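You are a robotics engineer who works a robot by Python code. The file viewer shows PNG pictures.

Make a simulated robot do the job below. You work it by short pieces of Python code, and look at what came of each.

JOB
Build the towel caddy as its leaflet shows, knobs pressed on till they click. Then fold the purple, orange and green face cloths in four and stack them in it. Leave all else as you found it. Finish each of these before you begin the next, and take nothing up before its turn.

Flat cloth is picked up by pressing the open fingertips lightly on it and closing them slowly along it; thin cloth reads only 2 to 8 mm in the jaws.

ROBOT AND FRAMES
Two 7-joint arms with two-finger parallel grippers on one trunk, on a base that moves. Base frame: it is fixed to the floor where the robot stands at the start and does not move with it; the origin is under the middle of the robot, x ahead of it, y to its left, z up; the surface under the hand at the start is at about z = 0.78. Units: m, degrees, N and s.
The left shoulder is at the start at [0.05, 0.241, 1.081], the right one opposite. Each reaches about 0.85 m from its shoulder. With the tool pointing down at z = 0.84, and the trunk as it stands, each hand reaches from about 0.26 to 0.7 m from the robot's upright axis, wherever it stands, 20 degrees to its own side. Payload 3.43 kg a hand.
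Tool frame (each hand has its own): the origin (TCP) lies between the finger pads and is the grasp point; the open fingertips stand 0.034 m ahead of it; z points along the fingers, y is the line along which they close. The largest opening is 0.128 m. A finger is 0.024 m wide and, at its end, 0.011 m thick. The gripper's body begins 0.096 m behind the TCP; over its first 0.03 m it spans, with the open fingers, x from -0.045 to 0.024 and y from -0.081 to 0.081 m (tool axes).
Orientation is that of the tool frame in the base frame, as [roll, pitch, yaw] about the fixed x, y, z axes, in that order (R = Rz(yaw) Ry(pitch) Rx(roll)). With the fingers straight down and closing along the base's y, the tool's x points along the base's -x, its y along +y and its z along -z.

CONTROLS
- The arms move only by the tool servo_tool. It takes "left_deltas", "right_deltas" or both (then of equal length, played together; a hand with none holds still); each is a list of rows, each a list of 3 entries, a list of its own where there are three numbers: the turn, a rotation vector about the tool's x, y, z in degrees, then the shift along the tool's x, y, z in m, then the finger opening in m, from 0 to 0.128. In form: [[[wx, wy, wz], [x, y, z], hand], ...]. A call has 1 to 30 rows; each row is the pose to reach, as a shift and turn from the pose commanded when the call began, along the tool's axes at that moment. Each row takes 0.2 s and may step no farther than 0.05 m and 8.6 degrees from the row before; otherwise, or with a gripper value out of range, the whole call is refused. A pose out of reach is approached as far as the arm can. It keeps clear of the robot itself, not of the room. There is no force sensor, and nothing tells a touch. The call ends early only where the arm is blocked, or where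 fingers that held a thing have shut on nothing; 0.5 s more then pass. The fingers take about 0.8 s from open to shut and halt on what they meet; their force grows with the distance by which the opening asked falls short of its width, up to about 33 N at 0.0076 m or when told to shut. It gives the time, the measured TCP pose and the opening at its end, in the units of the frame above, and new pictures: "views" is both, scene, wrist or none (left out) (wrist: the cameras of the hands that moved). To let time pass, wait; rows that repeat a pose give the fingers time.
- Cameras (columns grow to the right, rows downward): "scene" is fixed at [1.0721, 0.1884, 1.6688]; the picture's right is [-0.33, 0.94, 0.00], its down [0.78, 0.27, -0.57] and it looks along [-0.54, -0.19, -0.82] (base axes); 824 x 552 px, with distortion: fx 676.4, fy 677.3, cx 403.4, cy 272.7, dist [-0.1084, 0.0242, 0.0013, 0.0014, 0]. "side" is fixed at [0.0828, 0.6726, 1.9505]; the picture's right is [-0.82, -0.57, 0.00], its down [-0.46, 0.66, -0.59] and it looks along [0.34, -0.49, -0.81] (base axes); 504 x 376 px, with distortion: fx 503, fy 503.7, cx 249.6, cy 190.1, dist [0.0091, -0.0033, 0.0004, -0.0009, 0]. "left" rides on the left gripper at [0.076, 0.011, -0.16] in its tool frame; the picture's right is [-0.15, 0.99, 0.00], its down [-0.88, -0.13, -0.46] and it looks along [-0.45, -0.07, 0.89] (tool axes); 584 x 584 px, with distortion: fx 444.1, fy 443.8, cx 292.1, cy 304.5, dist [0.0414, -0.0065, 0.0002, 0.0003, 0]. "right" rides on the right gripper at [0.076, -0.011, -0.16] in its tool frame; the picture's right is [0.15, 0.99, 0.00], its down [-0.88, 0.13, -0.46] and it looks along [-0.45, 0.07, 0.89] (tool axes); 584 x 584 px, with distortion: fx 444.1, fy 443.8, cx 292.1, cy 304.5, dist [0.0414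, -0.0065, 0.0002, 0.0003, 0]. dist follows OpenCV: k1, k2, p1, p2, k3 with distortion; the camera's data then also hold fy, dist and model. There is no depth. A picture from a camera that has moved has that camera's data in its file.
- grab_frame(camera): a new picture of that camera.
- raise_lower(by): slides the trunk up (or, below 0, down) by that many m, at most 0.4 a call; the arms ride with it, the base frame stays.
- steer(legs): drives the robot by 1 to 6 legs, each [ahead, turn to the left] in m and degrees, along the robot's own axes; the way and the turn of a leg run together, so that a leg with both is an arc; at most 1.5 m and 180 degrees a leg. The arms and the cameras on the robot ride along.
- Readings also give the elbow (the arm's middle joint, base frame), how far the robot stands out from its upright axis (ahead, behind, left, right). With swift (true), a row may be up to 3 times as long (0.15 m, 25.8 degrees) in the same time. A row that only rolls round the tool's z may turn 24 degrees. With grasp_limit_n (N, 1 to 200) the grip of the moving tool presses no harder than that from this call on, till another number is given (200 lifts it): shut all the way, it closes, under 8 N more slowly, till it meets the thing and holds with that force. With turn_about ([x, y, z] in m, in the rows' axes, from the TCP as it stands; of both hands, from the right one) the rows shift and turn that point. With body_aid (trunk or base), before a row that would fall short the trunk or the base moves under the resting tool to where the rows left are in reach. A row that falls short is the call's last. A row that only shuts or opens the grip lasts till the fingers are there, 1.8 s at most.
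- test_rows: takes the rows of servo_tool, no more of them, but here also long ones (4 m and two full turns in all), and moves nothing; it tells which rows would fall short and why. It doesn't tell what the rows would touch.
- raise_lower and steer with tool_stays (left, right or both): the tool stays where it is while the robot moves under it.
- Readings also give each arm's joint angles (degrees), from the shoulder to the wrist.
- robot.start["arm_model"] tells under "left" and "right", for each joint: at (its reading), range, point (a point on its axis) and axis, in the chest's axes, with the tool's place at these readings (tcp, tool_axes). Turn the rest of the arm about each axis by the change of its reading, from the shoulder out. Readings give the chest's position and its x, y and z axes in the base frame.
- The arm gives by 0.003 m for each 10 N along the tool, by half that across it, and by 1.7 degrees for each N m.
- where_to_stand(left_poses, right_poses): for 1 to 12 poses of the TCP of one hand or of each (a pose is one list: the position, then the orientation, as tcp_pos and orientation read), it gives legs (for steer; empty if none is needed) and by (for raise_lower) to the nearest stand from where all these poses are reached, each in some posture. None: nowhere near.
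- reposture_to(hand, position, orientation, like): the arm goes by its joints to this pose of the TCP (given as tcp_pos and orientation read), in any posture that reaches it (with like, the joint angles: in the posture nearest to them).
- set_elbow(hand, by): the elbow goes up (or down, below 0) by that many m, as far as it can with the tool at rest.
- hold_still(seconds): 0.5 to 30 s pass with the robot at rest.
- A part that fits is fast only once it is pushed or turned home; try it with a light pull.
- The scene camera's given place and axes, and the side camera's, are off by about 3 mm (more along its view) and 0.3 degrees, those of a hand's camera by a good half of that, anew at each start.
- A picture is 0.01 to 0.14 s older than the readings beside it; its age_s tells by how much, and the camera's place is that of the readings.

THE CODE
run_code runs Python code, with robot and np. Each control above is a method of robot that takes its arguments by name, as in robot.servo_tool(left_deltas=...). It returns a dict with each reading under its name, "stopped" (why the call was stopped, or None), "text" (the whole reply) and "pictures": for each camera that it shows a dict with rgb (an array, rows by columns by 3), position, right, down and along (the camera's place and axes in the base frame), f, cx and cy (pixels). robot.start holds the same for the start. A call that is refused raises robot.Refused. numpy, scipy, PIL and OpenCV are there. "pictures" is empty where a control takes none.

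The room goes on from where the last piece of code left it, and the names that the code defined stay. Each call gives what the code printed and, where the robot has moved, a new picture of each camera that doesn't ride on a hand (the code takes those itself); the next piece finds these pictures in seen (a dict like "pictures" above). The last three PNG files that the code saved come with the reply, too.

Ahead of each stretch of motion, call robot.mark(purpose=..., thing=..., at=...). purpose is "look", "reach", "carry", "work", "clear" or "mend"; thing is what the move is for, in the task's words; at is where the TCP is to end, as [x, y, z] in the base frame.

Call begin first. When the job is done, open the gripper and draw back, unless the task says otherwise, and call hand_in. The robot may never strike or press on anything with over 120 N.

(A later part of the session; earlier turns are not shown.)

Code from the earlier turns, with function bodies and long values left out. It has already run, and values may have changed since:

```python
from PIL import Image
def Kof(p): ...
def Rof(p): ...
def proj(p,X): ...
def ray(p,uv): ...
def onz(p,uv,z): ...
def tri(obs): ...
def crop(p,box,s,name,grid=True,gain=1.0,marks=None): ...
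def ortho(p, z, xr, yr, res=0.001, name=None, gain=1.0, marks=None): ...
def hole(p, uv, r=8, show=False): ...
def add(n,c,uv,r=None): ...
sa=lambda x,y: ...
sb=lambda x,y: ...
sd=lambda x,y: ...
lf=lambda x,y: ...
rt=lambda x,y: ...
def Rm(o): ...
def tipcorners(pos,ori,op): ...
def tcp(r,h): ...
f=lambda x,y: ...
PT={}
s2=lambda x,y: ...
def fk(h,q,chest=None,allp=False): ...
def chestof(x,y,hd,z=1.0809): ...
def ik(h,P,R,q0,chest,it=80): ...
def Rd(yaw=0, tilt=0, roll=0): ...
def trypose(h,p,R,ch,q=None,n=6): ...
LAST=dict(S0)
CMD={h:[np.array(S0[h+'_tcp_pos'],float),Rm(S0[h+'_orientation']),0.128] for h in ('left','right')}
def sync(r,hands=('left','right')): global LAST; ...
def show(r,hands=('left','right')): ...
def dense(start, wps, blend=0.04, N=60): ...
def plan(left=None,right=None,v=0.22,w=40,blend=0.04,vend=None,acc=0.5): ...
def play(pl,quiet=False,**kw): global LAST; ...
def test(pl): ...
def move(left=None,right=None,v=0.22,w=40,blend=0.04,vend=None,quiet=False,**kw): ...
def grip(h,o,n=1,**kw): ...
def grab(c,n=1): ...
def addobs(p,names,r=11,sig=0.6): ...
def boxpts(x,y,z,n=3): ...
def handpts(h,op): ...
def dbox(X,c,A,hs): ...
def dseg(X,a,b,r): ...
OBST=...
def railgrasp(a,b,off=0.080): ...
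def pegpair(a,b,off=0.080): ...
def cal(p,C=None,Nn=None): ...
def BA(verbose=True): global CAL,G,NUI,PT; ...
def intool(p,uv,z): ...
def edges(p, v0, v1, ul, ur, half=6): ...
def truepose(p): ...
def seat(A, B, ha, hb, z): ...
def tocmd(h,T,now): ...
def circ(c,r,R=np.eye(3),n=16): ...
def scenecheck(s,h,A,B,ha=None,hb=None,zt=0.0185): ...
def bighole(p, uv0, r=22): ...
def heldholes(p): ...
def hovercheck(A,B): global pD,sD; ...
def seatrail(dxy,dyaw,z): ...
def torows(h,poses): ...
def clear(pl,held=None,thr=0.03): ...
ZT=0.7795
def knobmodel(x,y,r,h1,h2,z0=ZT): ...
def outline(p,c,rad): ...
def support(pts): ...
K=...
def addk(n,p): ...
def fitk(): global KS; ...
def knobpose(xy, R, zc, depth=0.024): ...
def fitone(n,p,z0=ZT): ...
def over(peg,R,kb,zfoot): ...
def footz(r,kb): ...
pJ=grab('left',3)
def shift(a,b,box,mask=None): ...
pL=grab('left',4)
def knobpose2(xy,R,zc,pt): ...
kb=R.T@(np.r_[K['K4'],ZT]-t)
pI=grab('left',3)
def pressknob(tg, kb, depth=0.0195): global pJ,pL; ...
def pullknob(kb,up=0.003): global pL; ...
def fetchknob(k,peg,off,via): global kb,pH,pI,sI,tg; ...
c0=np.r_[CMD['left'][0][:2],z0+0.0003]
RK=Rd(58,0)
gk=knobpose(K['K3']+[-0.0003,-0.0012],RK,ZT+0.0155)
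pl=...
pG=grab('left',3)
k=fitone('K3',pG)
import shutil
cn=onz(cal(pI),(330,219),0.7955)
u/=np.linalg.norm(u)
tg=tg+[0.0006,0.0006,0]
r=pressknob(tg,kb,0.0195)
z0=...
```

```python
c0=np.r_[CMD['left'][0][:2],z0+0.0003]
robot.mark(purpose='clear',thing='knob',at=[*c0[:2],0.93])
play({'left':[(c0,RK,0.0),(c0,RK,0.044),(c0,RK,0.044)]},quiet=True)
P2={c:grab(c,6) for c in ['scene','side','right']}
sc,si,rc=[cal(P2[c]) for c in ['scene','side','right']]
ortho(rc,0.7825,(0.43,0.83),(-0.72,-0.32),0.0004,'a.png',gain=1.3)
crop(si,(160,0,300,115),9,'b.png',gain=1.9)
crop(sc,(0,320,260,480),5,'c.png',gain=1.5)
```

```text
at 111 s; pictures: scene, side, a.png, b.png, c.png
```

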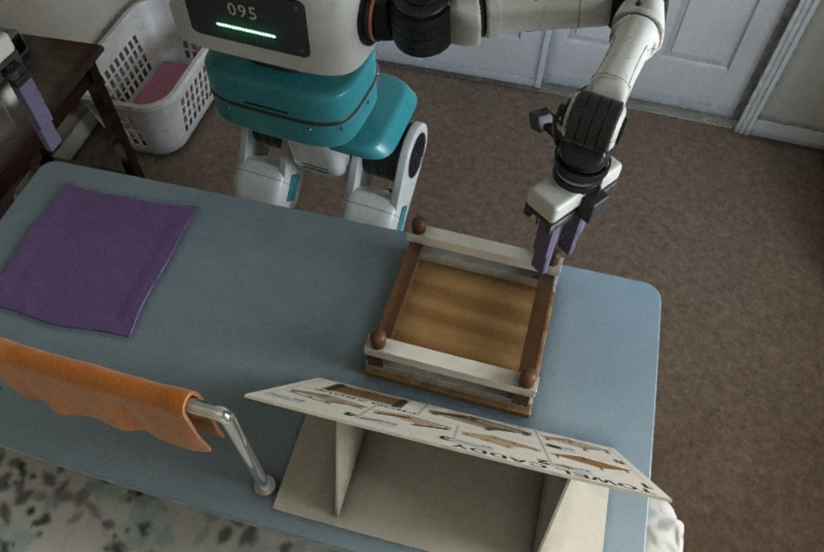

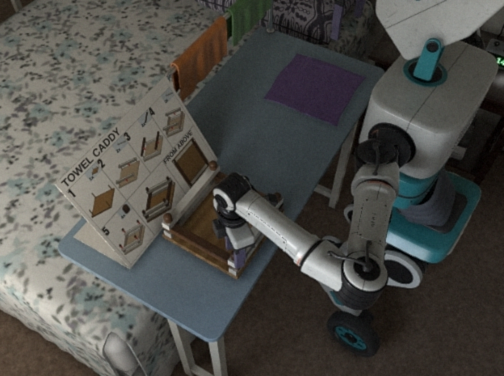

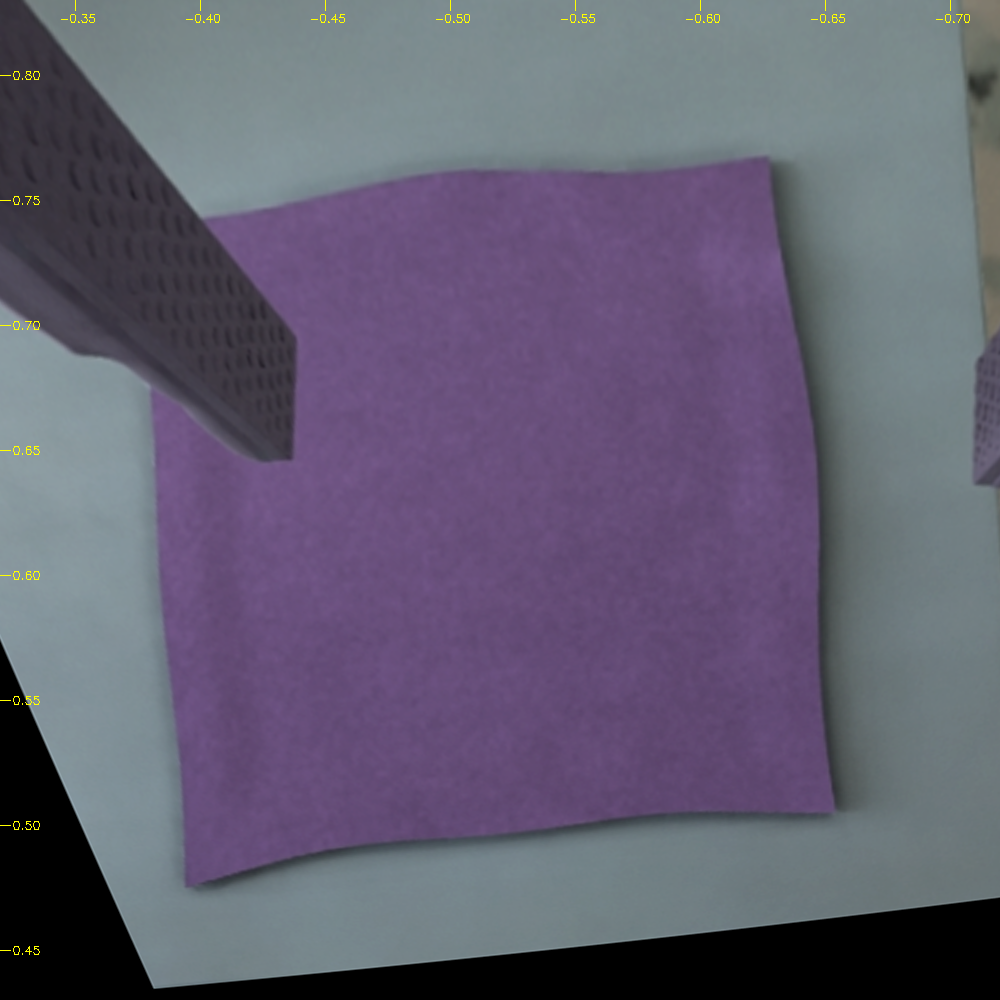

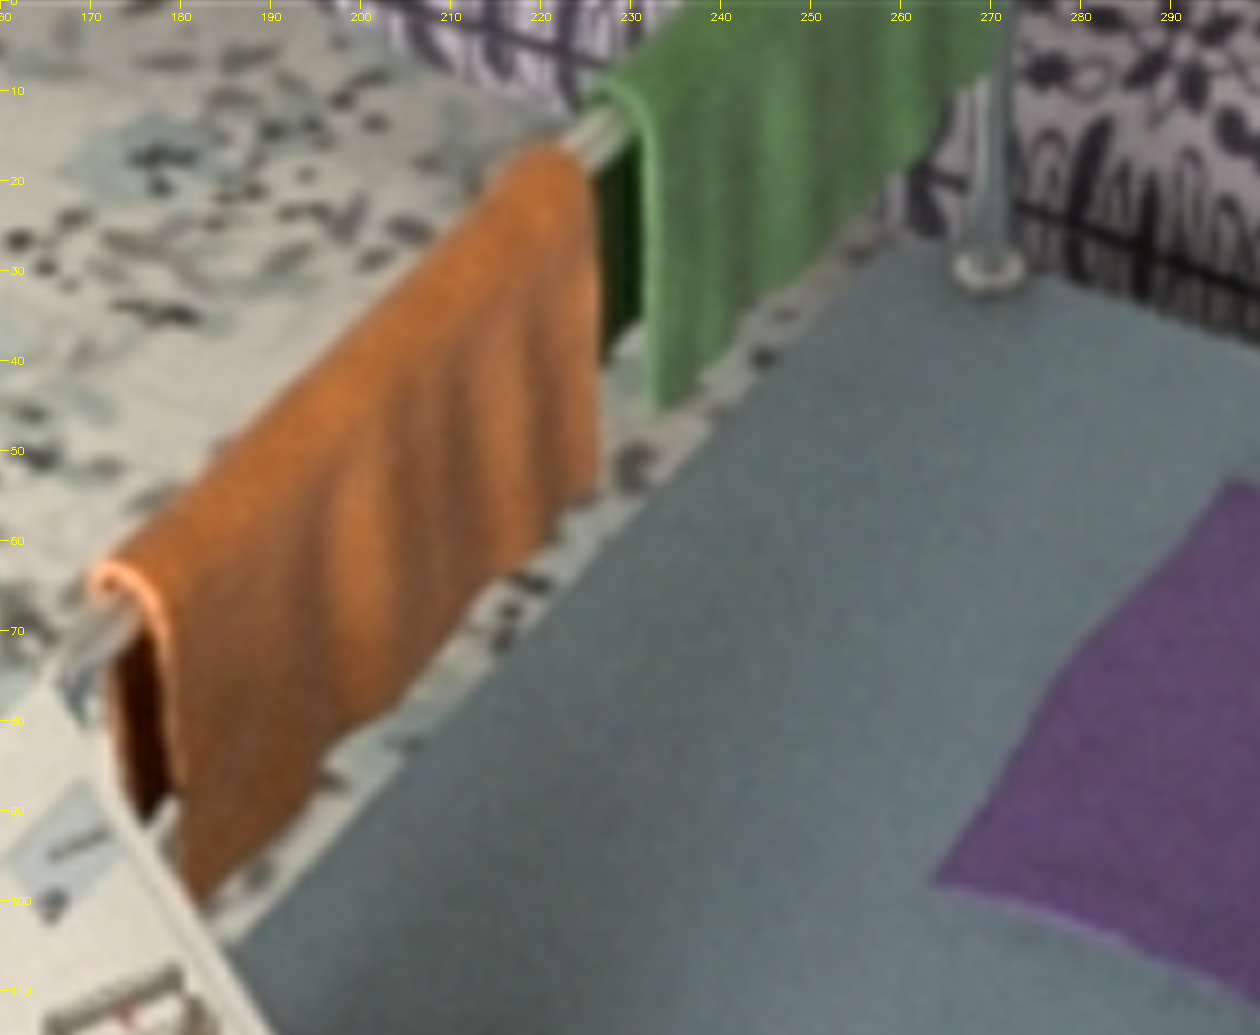

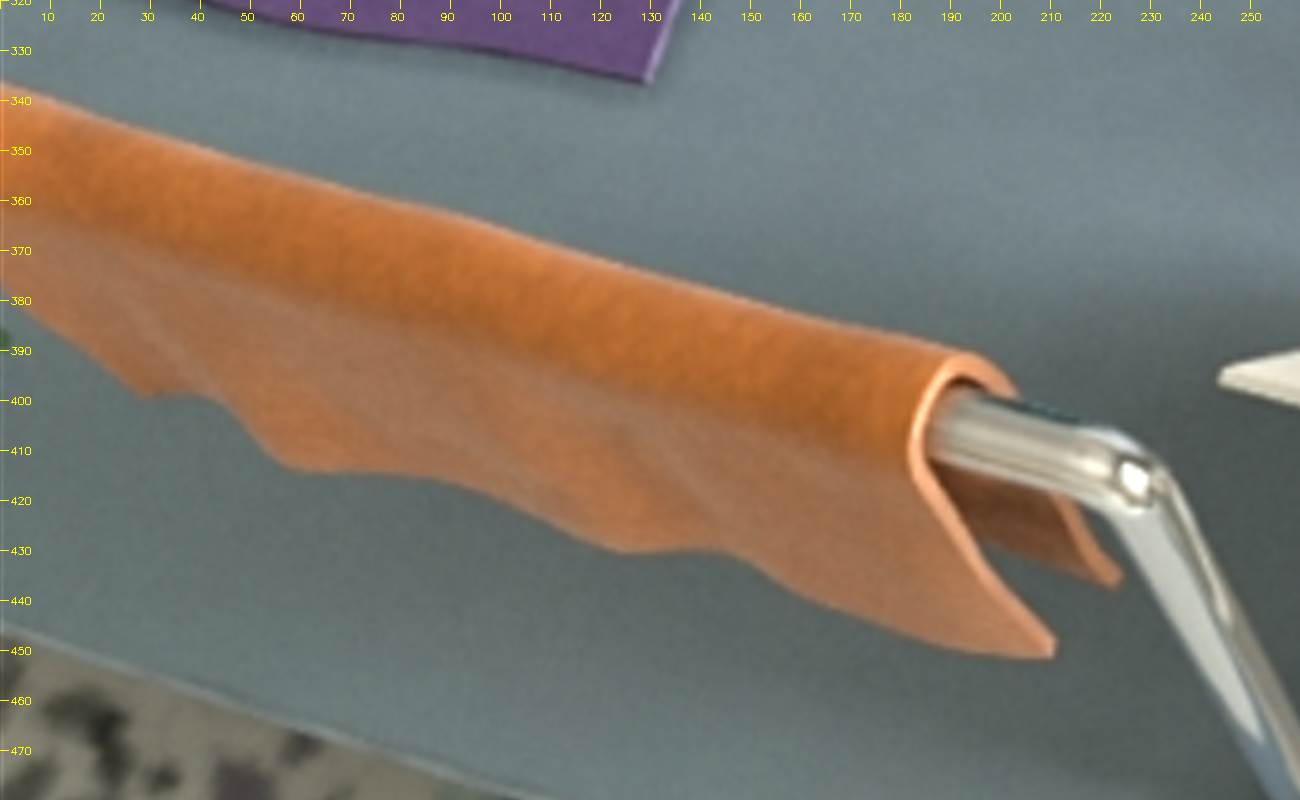

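```python
def chest(r=None):
    r=r or LAST; return np.array(r['chest position']),np.array(r['chest axes']).T
from scipy.spatial import cKDTree
def handsgap(pl):
    n=len(next(iter(pl.values()))); best=(9,)
    for i in range(n):
        W=[]
        for h in ('left','right'):
            p,R,o=pl[h][i] if h in pl else CMD[h]; W.append(np.vstack([p+X@R.T for X in handpts(h,o).values()]))
        d=cKDTree(W[0]).query(W[1])[0].min()
        if d<best[0]: best=(round(float(d),3),i)
    print('gap between hands',best); return best[0]
CC=(PT['NRt']+PT['NLt']+PT['FRt']+PT['FLt'])/4; cu=(PT['FRt']-PT['NRt']+PT['FLt']-PT['NLt']); cu[2]=0; cu/=np.linalg.norm(cu); cv_=np.cross([0,0,1],cu)
def caddy(X):
    A=np.array([cu,cv_,[0,0,1]]); c=np.r_[CC[:2],0]
    d=[dbox(X,c+s*0.102*cu+[0,0,0.826],A,[.011,.119,.03]) for s in(-1,1)]+[dbox(X,c+s*0.102*cv_+[0,0,0.826],A,[.119,.011,.01]) for s in(-1,1)]
    d+=[dseg(X,np.r_[PT[k][:2],0.856],np.r_[PT[k][:2],0.869],.011) for k in('NRt','NLt','FRt','FLt')]
    return np.min(d,0)
OBST.pop('pegs',None); OBST['caddy']=caddy
pNL,pNR,pFR,pFL=np.array([0.4755,-0.3945]),np.array([0.506,-0.654]),np.array([0.7675,-0.627]),np.array([0.738,-0.368])
yw=6.3; e1=np.array([np.cos(np.radians(yw)),np.sin(np.radians(yw))]); e2=np.array([-e1[1],e1[0]])
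ZP=ZT+0.0337+0.001
gL=np.r_[pFL-0.025*e1-0.023*e2,ZP]; gR=np.r_[pFR-0.026*e1+0.021*e2,ZP]; print(gL,gR)
Rq=Rd(90+yw)
c0=CMD['left'][0].copy(); r0=CMD['right'][0].copy()
up=np.array([0,0,1.])
L=[(c0+[0,0,0.045],None,None),((0.55,0.0,0.945),Rd(72),None),((0.66,-0.27,0.92),Rd(90),0.038),(gL+0.04*up,Rq,None)]
Rr=[(r0+[0.01,0,-0.01],Rd(-32),None),((0.65,-0.60,0.97),Rd(-132),0.08),((0.71,-0.61,0.91),Rd(-225),0.038),(gR+0.04*up,Rq,None)]
pl=plan(left=L,right=Rr,v=0.22,w=80,blend=[0.02,0.08,0.06])
print(clear(pl)); handsgap(pl)
r=robot.test_rows(**{h+'_deltas':torows(h,ps) for h,ps in pl.items()}); print(len(pl['left']),r['text'])
ch=chest()
for h,a,b,q0 in (('left',gL,gL-np.r_[0.2*e1,0],[85,-5,-88,55,-95,90,-30]),('right',gR,gR-np.r_[0.2*e1,0],[85,30,-85,70,-95,90,110])):
    q=q0
    for p_,R_ in ((a,Rq),((a+b)/2+0.08*up,Rd(90+yw,0,-12)),(b+0.01*up,Rd(90+yw,0,-25))):
        q,e,el=trypose(h,p_,R_,ch,q); print(h,np.round(q),round(e,4),el,'fingers',R_[:,2])
```

```text
[ 0.7157 -0.3936  0.8142] [ 0.7394 -0.609   0.8142]
left clearances {('fing', 'caddy'): (0.009, 0)}
right clearances {}
0.072
gap between hands (0.056, 19)
20 every row is in reach
left [ 85.  -8. -88.  51. -96.  89. -23.] 0.0 [ 0.5508 -0.1422  1.0559] fingers [ 0.  0. -1.]
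left [ 95.  -2. -87.  88. -97.  95.   7.] 0.0 [ 0.5565 -0.11    1.1073] fingers [ 0.2067  0.0228 -0.9781]
left [  92.  -11.  -99.  107. -111.   96.   37.] 0.0 [ 0.5471 -0.1595  1.0868] fingers [ 0.4201  0.0464 -0.9063]
right [ 84.  41. -85.  74. -95.  90. 115.] 0.0 [ 0.4728 -0.7479  1.0542] fingers [ 0.  0. -1.]
right [ 88.  64. -79. 113. -95.  89. 130.] 0.0 [ 0.3747 -0.8288  1.0796] fingers [ 0.2067  0.0228 -0.9781]
right [  74.   90.  -86.  143. -118.   66.  141.] 0.0 [ 0.2415 -0.863   1.0766] fingers [ 0.4201  0.0464 -0.9063]
at 111 s; pictures: scene, side
```

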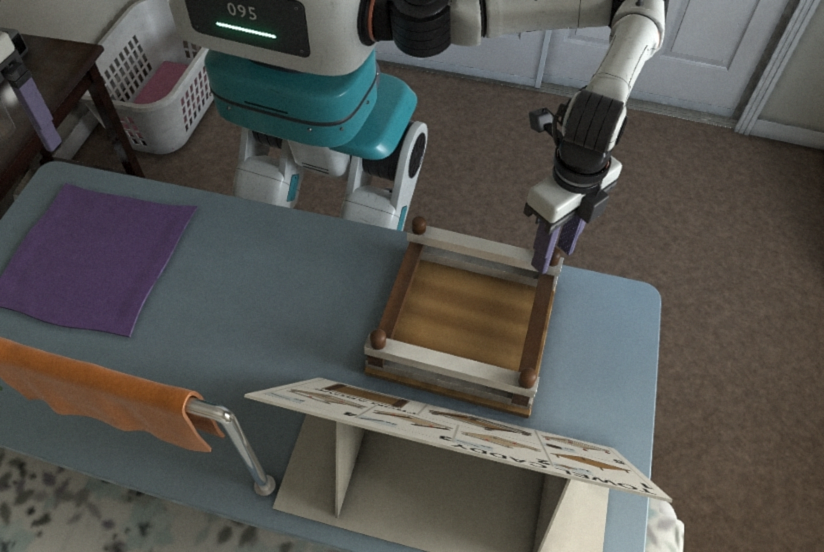

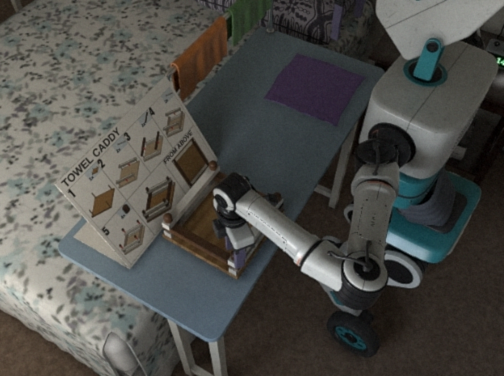

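```python
robot.mark(purpose='reach',thing='purple face cloth',at=list(gL))
play(pl,swift=True)
Q={c:grab(c,2) for c in ('left','right')}
def footprint(h,op=None):
    t,R=tcp(LAST,h); op=op or LAST[h+'_opening']
    X=np.array([t+R@[sx*0.012,sy*(op/2+k),0.034] for sx in(-1,1) for sy in(-1,1) for k in(0,0.011)]); X[:,2]=0.7825; return X
ims=[crop(cal(Q[h]),(0,0,584,450),1.2,None,gain=1.5,marks=proj(cal(Q[h]),footprint(h))) for h in Q]
Image.fromarray(np.hstack(ims)).save('a.png')
```

```text
rows 20 t 115.8 stopped None
  left [ 0.7154 -0.3937  0.8544] [180.0, 0.2, -83.9] op 0.0378 err mm [-0.3 -0.1  0.2] deg [ 0.2   0.02 -0.2 ] q [89.2, -7.7, -86.1, 51.3, -93.2, 92.8, -23.1] el [0.552, -0.142, 1.078]
  right [ 0.7403 -0.6087  0.8543] [179.9, 0.0, -83.8] op 0.0378 err mm [0.9 0.3 0.1] deg [-0.01  0.1  -0.1 ] q [104.7, 38.5, -113.3, 74.1, -74.8, 80.1, 113.7] el [0.474, -0.74, 1.137]
at 116 s; pictures: scene, side, a.png
```

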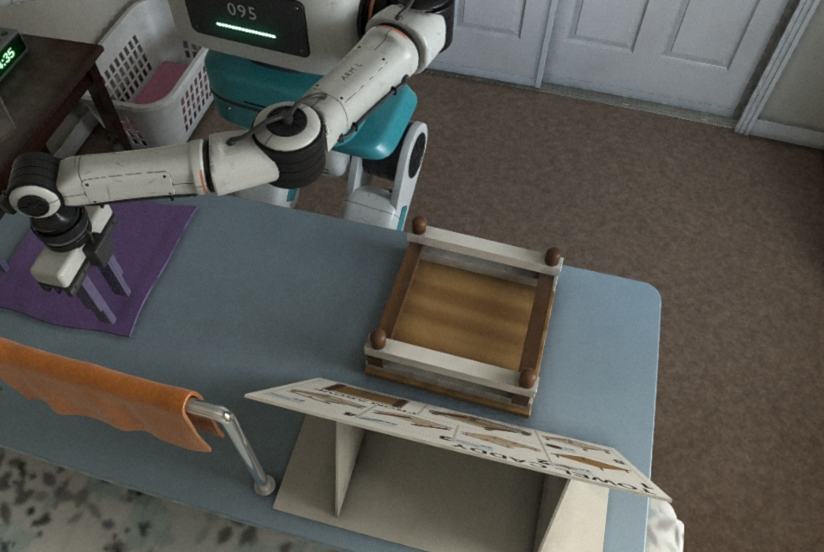

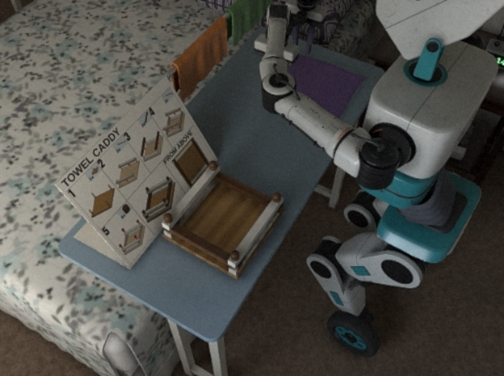

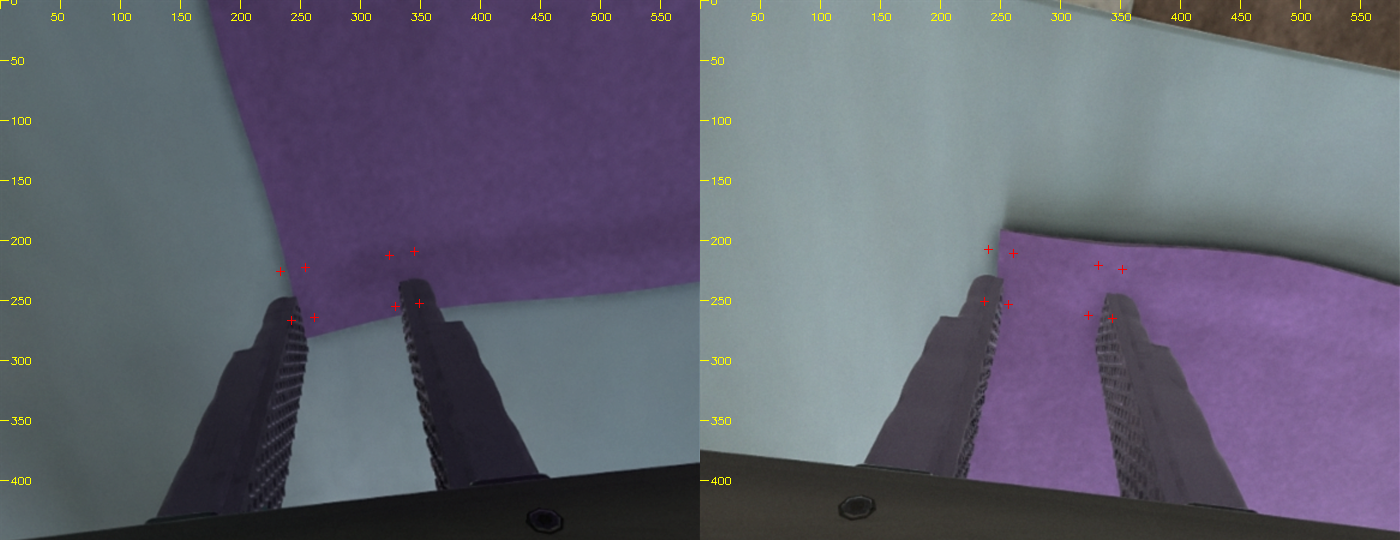

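```python
gL=gL+np.r_[-0.003*e2,0]
move(left=[(gL+0.008*up,None,None),(gL,None,None)],right=[(gR+0.008*up,None,None),(gR,None,None)],v=[0.1,0.03],blend=0)
def pinch(hands,shiftv=None,step=0.004,quiet=False):
    # close slowly; shiftv: unit direction toward the finger that is to stay put
    o0=max(CMD[h][2] for h in hands); ops=list(np.arange(o0-step,0.0035,-step))+[0.0,0.0]
    pl={h:[(CMD[h][0]+(0 if shiftv is None else shiftv*(o0-max(o,0.006))/2),CMD[h][1],float(o)) for o in ops] for h in hands}
    return play(pl,quiet)
def looks(hands=('left','right'),box=(120,120,480,420),s=1.9,gain=1.6,name='a.png'):
    global Q
    Q={c:grab(c,2) for c in hands}
    Image.fromarray(np.hstack([crop(Q[h],box,s,None,gain=gain) for h in hands])).save(name)
looks(name='b.png')
pinch(('left','right'),np.r_[-e1,0])
looks()
S=grab('scene',3); crop(S,(0,170,240,360),5,'c.png',gain=1.5)
```

```text
rows 4 t 116.9 stopped None
  left [ 0.716  -0.3962  0.818 ] [-179.7, -0.1, -84.0] op 0.0378 err mm [-0.   0.4  3.8] deg [-0.07 -0.31 -0.3 ] q [85.8, -8.2, -88.1, 50.3, -95.0, 89.1, -23.6] el [0.55, -0.145, 1.059]
  right [ 0.7395 -0.6087  0.8183] [-179.9, 0.0, -83.6] op 0.0378 err mm [0.1 0.3 4.1] deg [ 0.01 -0.1   0.1 ] q [100.9, 38.3, -114.0, 74.0, -76.7, 76.1, 113.9] el [0.478, -0.739, 1.121]
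rows 10 t 123.8 stopped None
  left [ 0.7021 -0.3993  0.8188] [-179.6, -0.4, -83.6] op 0.0075 err mm [ 2.  -1.   4.6] deg [-0.35 -0.44  0.1 ] q [85.7, -6.6, -88.0, 55.6, -95.1, 89.1, -19.4] el [0.552, -0.137, 1.058]
  right [ 0.7267 -0.609   0.8188] [-179.2, 0.0, -83.6] op 0.0078 err mm [3.3 1.7 4.6] deg [ 0.09 -0.8   0.1 ] q [102.0, 41.1, -114.3, 79.3, -78.1, 75.2, 116.4] el [0.468, -0.751, 1.124]
at 124 s; pictures: scene, side, b.png, a.png, c.png
```

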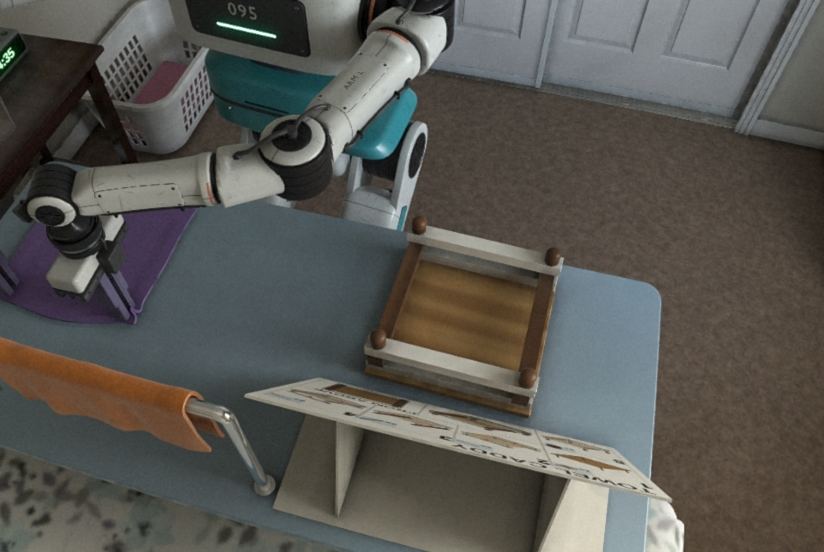

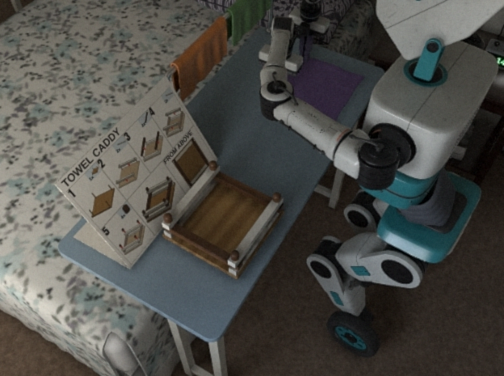

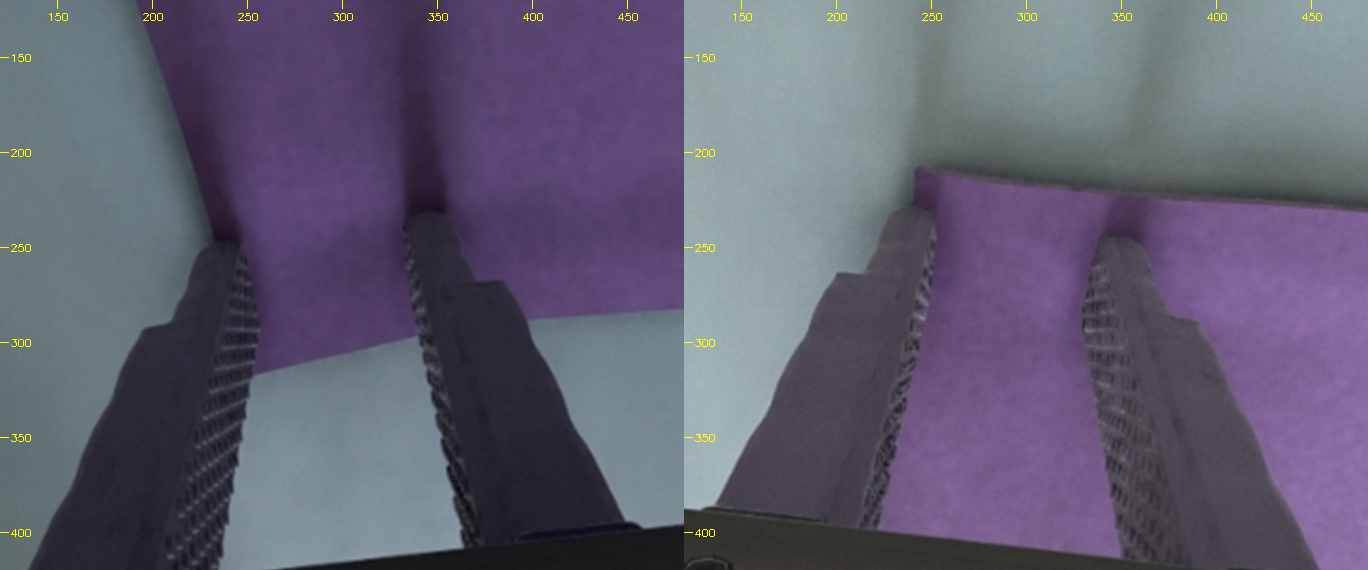

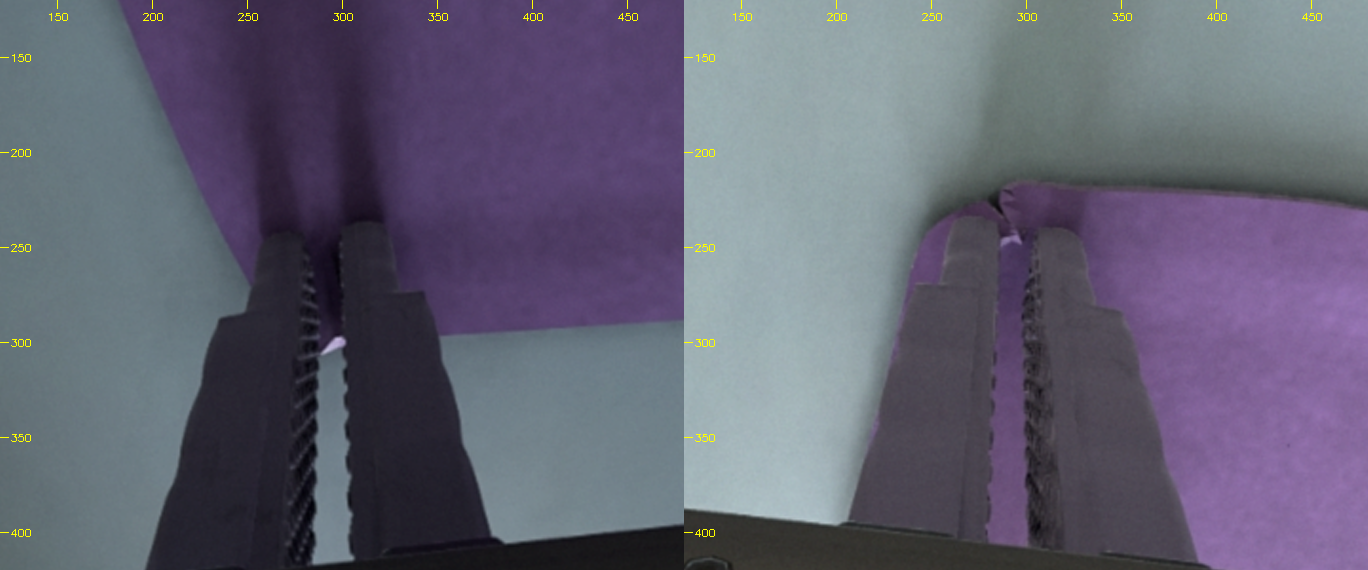

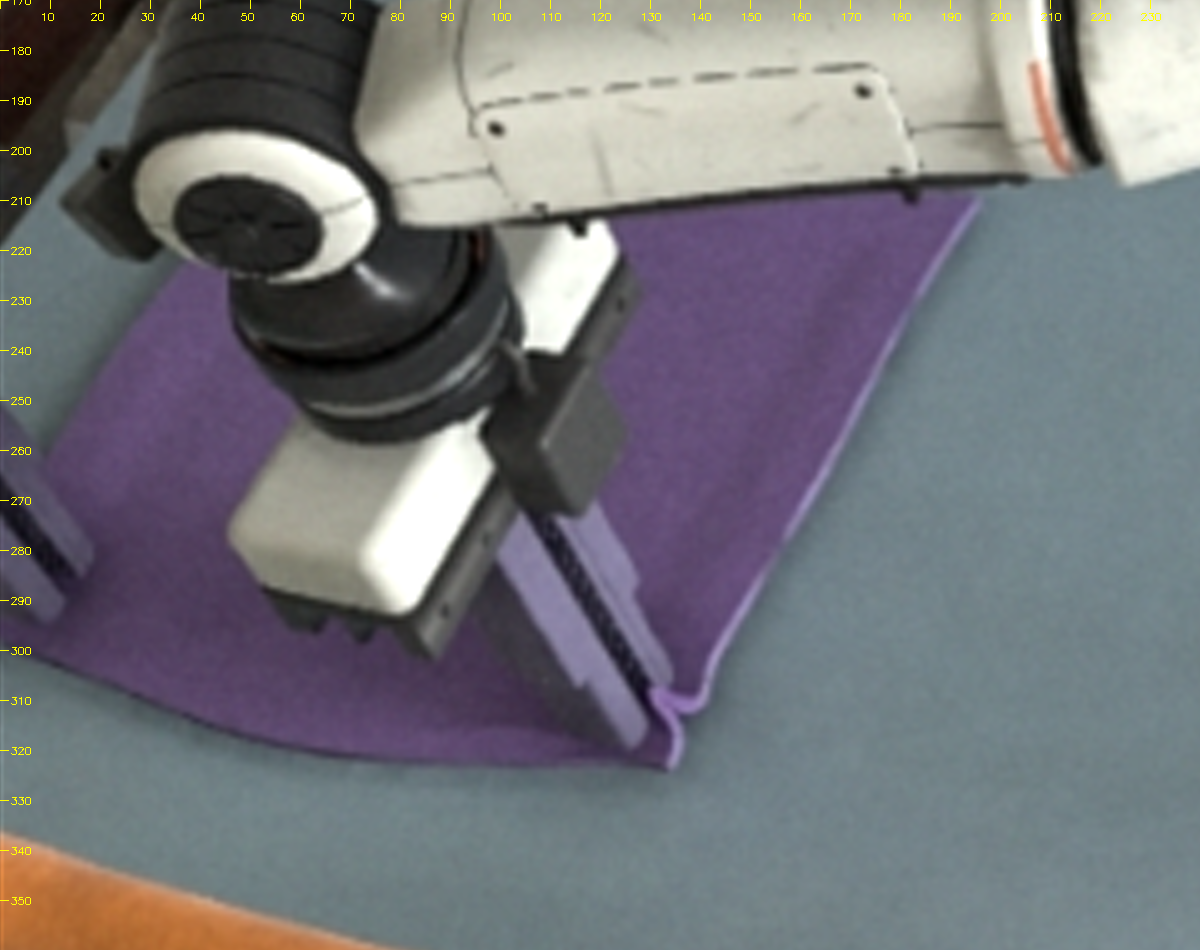

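```python
def tipof(h): return CMD[h][0]+CMD[h][1][:,2]*0.034
def W(tip,R,o=None): return (np.array(tip)-R[:,2]*0.034,R,o)
E1=np.r_[e1,0]; E2=np.r_[e2,0]
arc=[(-0.008,0.025,0),(-0.035,0.058,-3),(-0.091,0.082,-8),(-0.14,0.06,-12),(-0.171,0.022,-15)]
wp={}
for h in ('left','right'):
    t0=tipof(h); t0[2]=ZT
    wp[h]=[W(t0+E1*s+up*z,Rd(90+yw,0,rl)) for s,z,rl in arc]
    print(h,(wp[h][-1][0][:2]+wp[h][-1][1][:2,2]*0.034-(pNL if h=='left' else pNR))@np.c_[e1,e2])
pl=plan(**wp,v=0.12,blend=0.05); clear(pl); handsgap(pl); r=test(pl); assert 'every row' in r['text']
robot.mark(purpose='work',thing='purple face cloth',at=list(wp['left'][-1][0]))
play(pl)
looks(box=(0,0,584,450),s=1.2)
S=grab('scene',3); crop(S,(0,150,240,340),5,'b.png',gain=1.5)
S2=grab('side',3); crop(S2,(250,30,390,140),8,'c.png',gain=1.8)
```

```text
left [ 0.0518 -0.0285]
right [0.0499 0.0191]
left clearances {('fing', 'table'): (0.005, 0)}
right clearances {('fing', 'table'): (0.005, 0)}
gap between hands (0.053, 0)
rows 11 every row is in reach
rows 11 t 126.5 stopped None
  left [ 0.5218 -0.4176  0.8343] [-165.1, -0.1, -83.6] op 0.0033 err mm [ 0.4  0.5 -0. ] deg [-0.11  0.09  0.1 ] q [90.3, -6.9, -93.7, 102.6, -103.7, 93.3, 28.0] el [0.553, -0.1381, 1.082]
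  right [ 0.5444 -0.6297  0.835 ] [-165.0, 0.0, -83.6] op 0.0027 err mm [-0.3  0.8  0.7] deg [ 0.  -0.   0.1] q [112.7, 81.6, -118.3, 136.1, -103.0, 73.2, 137.7] el [0.2841, -0.859, 1.097]
at 126 s; pictures: scene, side, a.png, b.png, c.png
```

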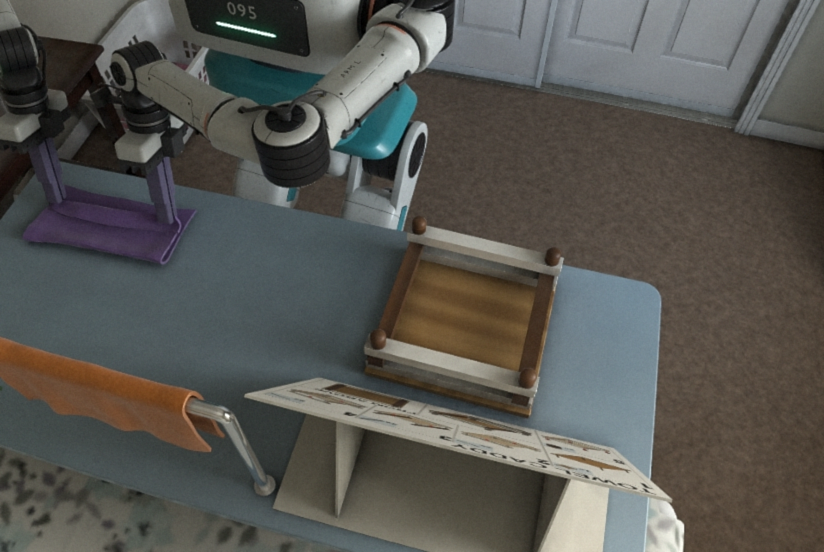

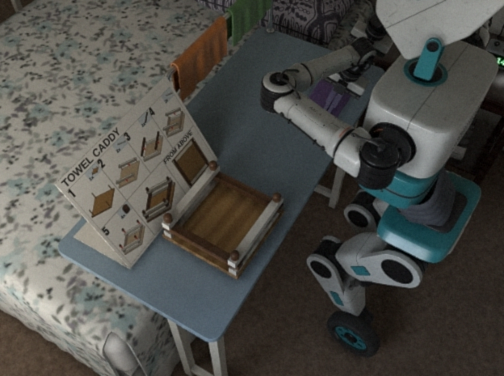

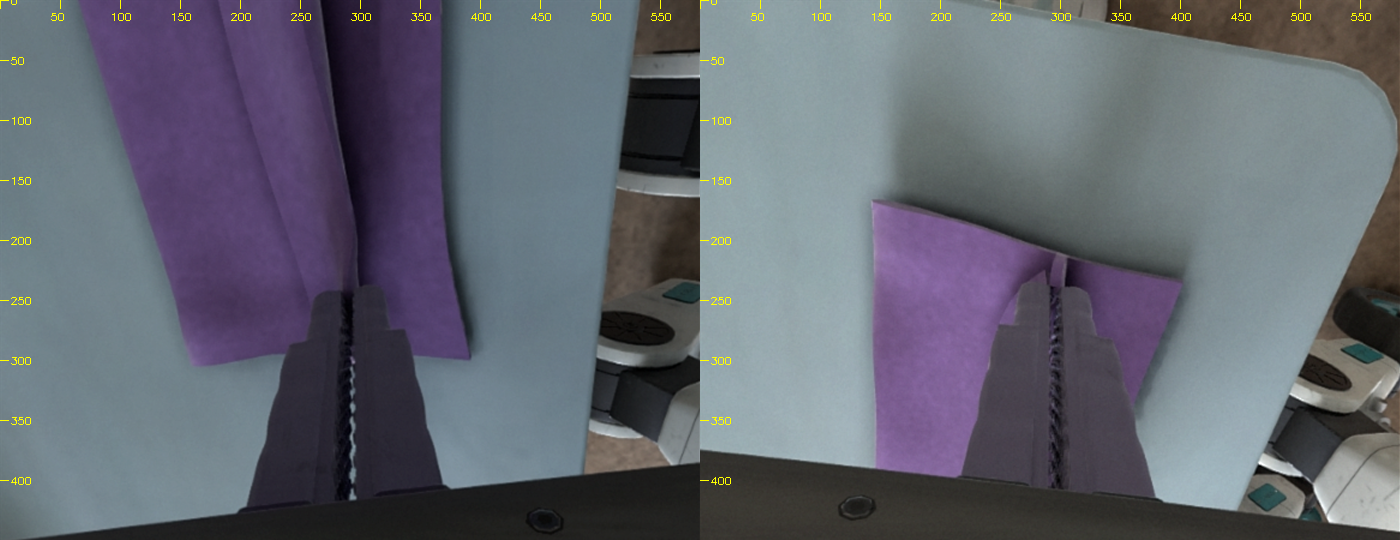

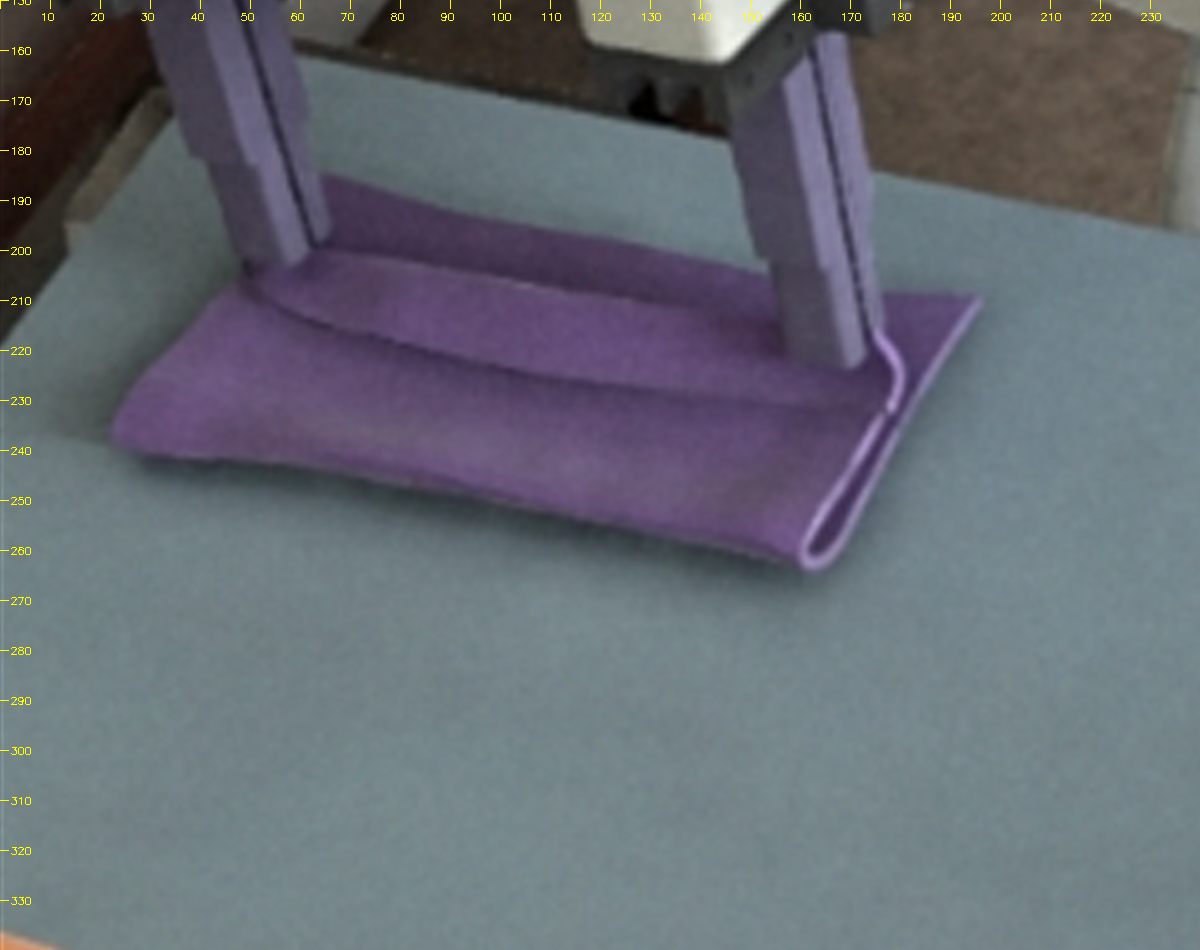

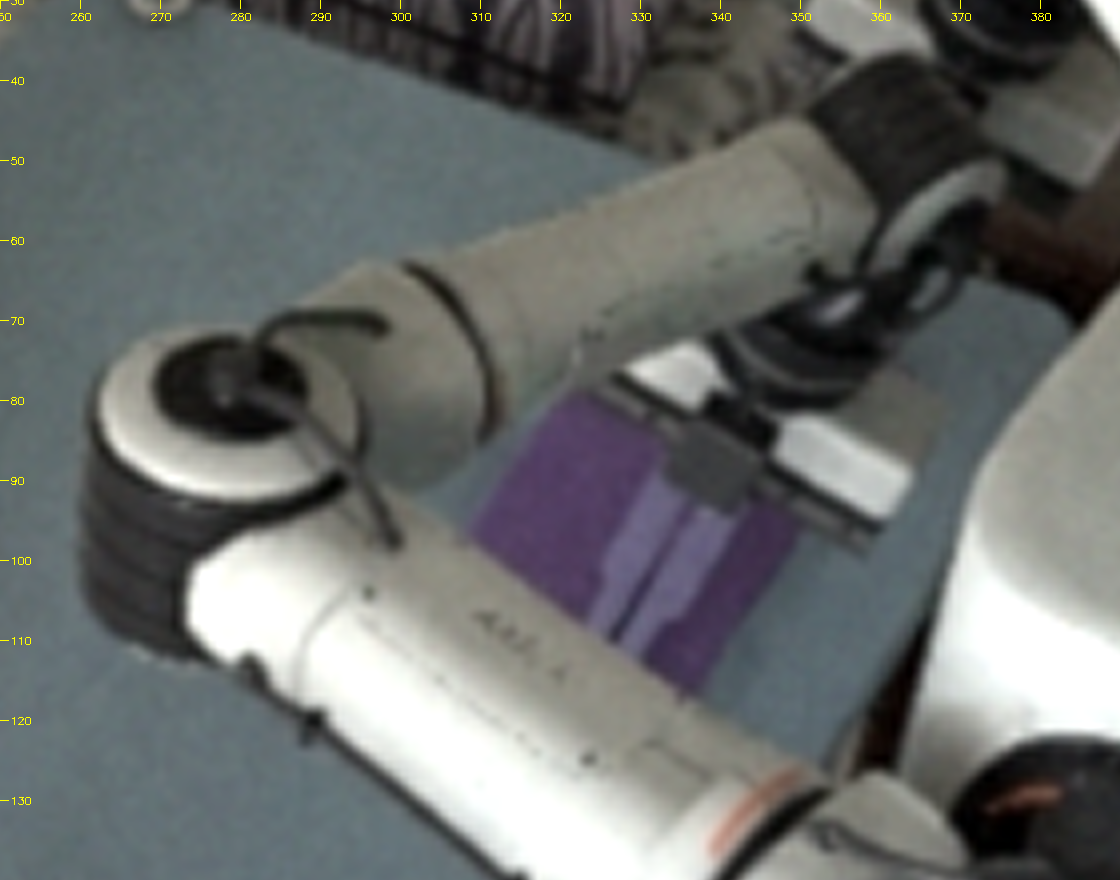

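```python
a=ortho(cal(Q['left']),0.786,(0.45,0.65),(-0.58,-0.35),0.0004,'a.png',gain=1.6)
b=ortho(cal(Q['right']),0.786,(0.45,0.68),(-0.70,-0.47),0.0004,'b.png',gain=1.3)
c=ortho(cal(S),0.79,(0.43,0.68),(-0.70,-0.35),0.0004,'c.png',gain=1.5)
```

```text
at 126 s; pictures: a.png, b.png, c.png
```

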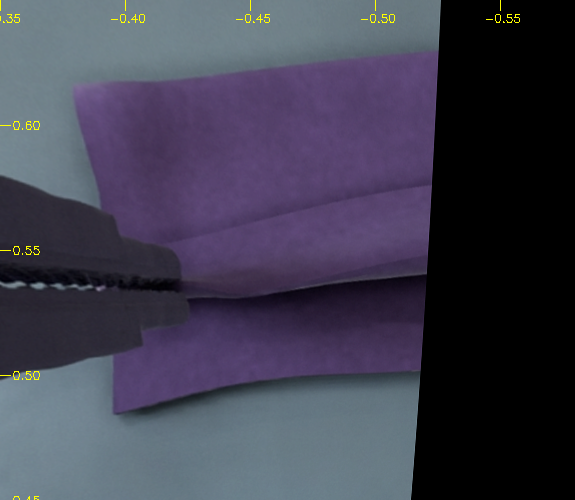

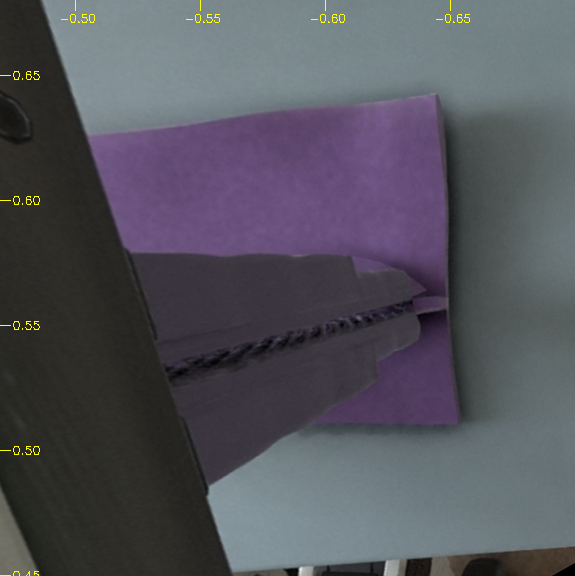

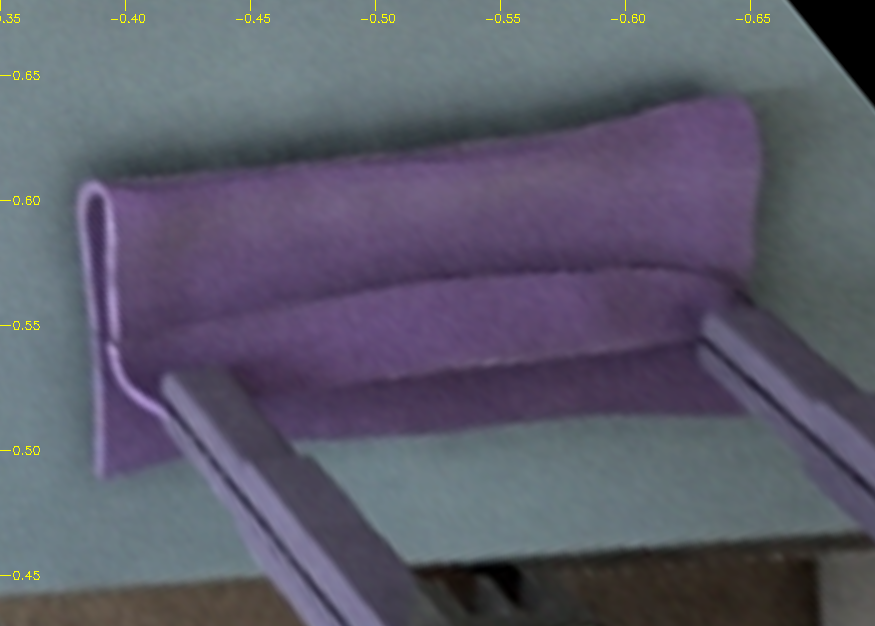

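```python
robot.mark(purpose='clear',thing='purple face cloth',at=list(CMD['left'][0]+[0,0,0.02]))
wp={}
for h in ('left','right'):
    t0=tipof(h)
    wp[h]=[W(t0+up*0.002,Rd(90+yw,0,-14),0.03),W(t0+up*0.018,Rd(90+yw,0,-5),0.05)]
move(**wp,v=0.1)
looks(box=(0,0,584,450),s=1.2)
S=grab('scene',3); crop(S,(0,150,240,290),5,'b.png',gain=1.5)
```

```text
rows 3 t 127.5 stopped None
  left [ 0.5275 -0.417   0.8541] [-175.1, -0.2, -83.7] op 0.0495 err mm [0.3 0.4 0.7] deg [-0.21  0.08 -0.  ] q [89.4, -3.8, -88.0, 97.3, -95.1, 93.5, 19.2] el [0.556, -0.122, 1.078]
  right [ 0.5511 -0.6299  0.8532] [-175.1, 0.1, -83.7] op 0.0504 err mm [ 0.6 -0.1 -0.2] deg [0.09 0.11 0.  ] q [116.8, 72.8, -118.4, 126.8, -88.8, 79.8, 133.9] el [0.323, -0.847, 1.122]
at 128 s; pictures: scene, side, a.png, b.png
```

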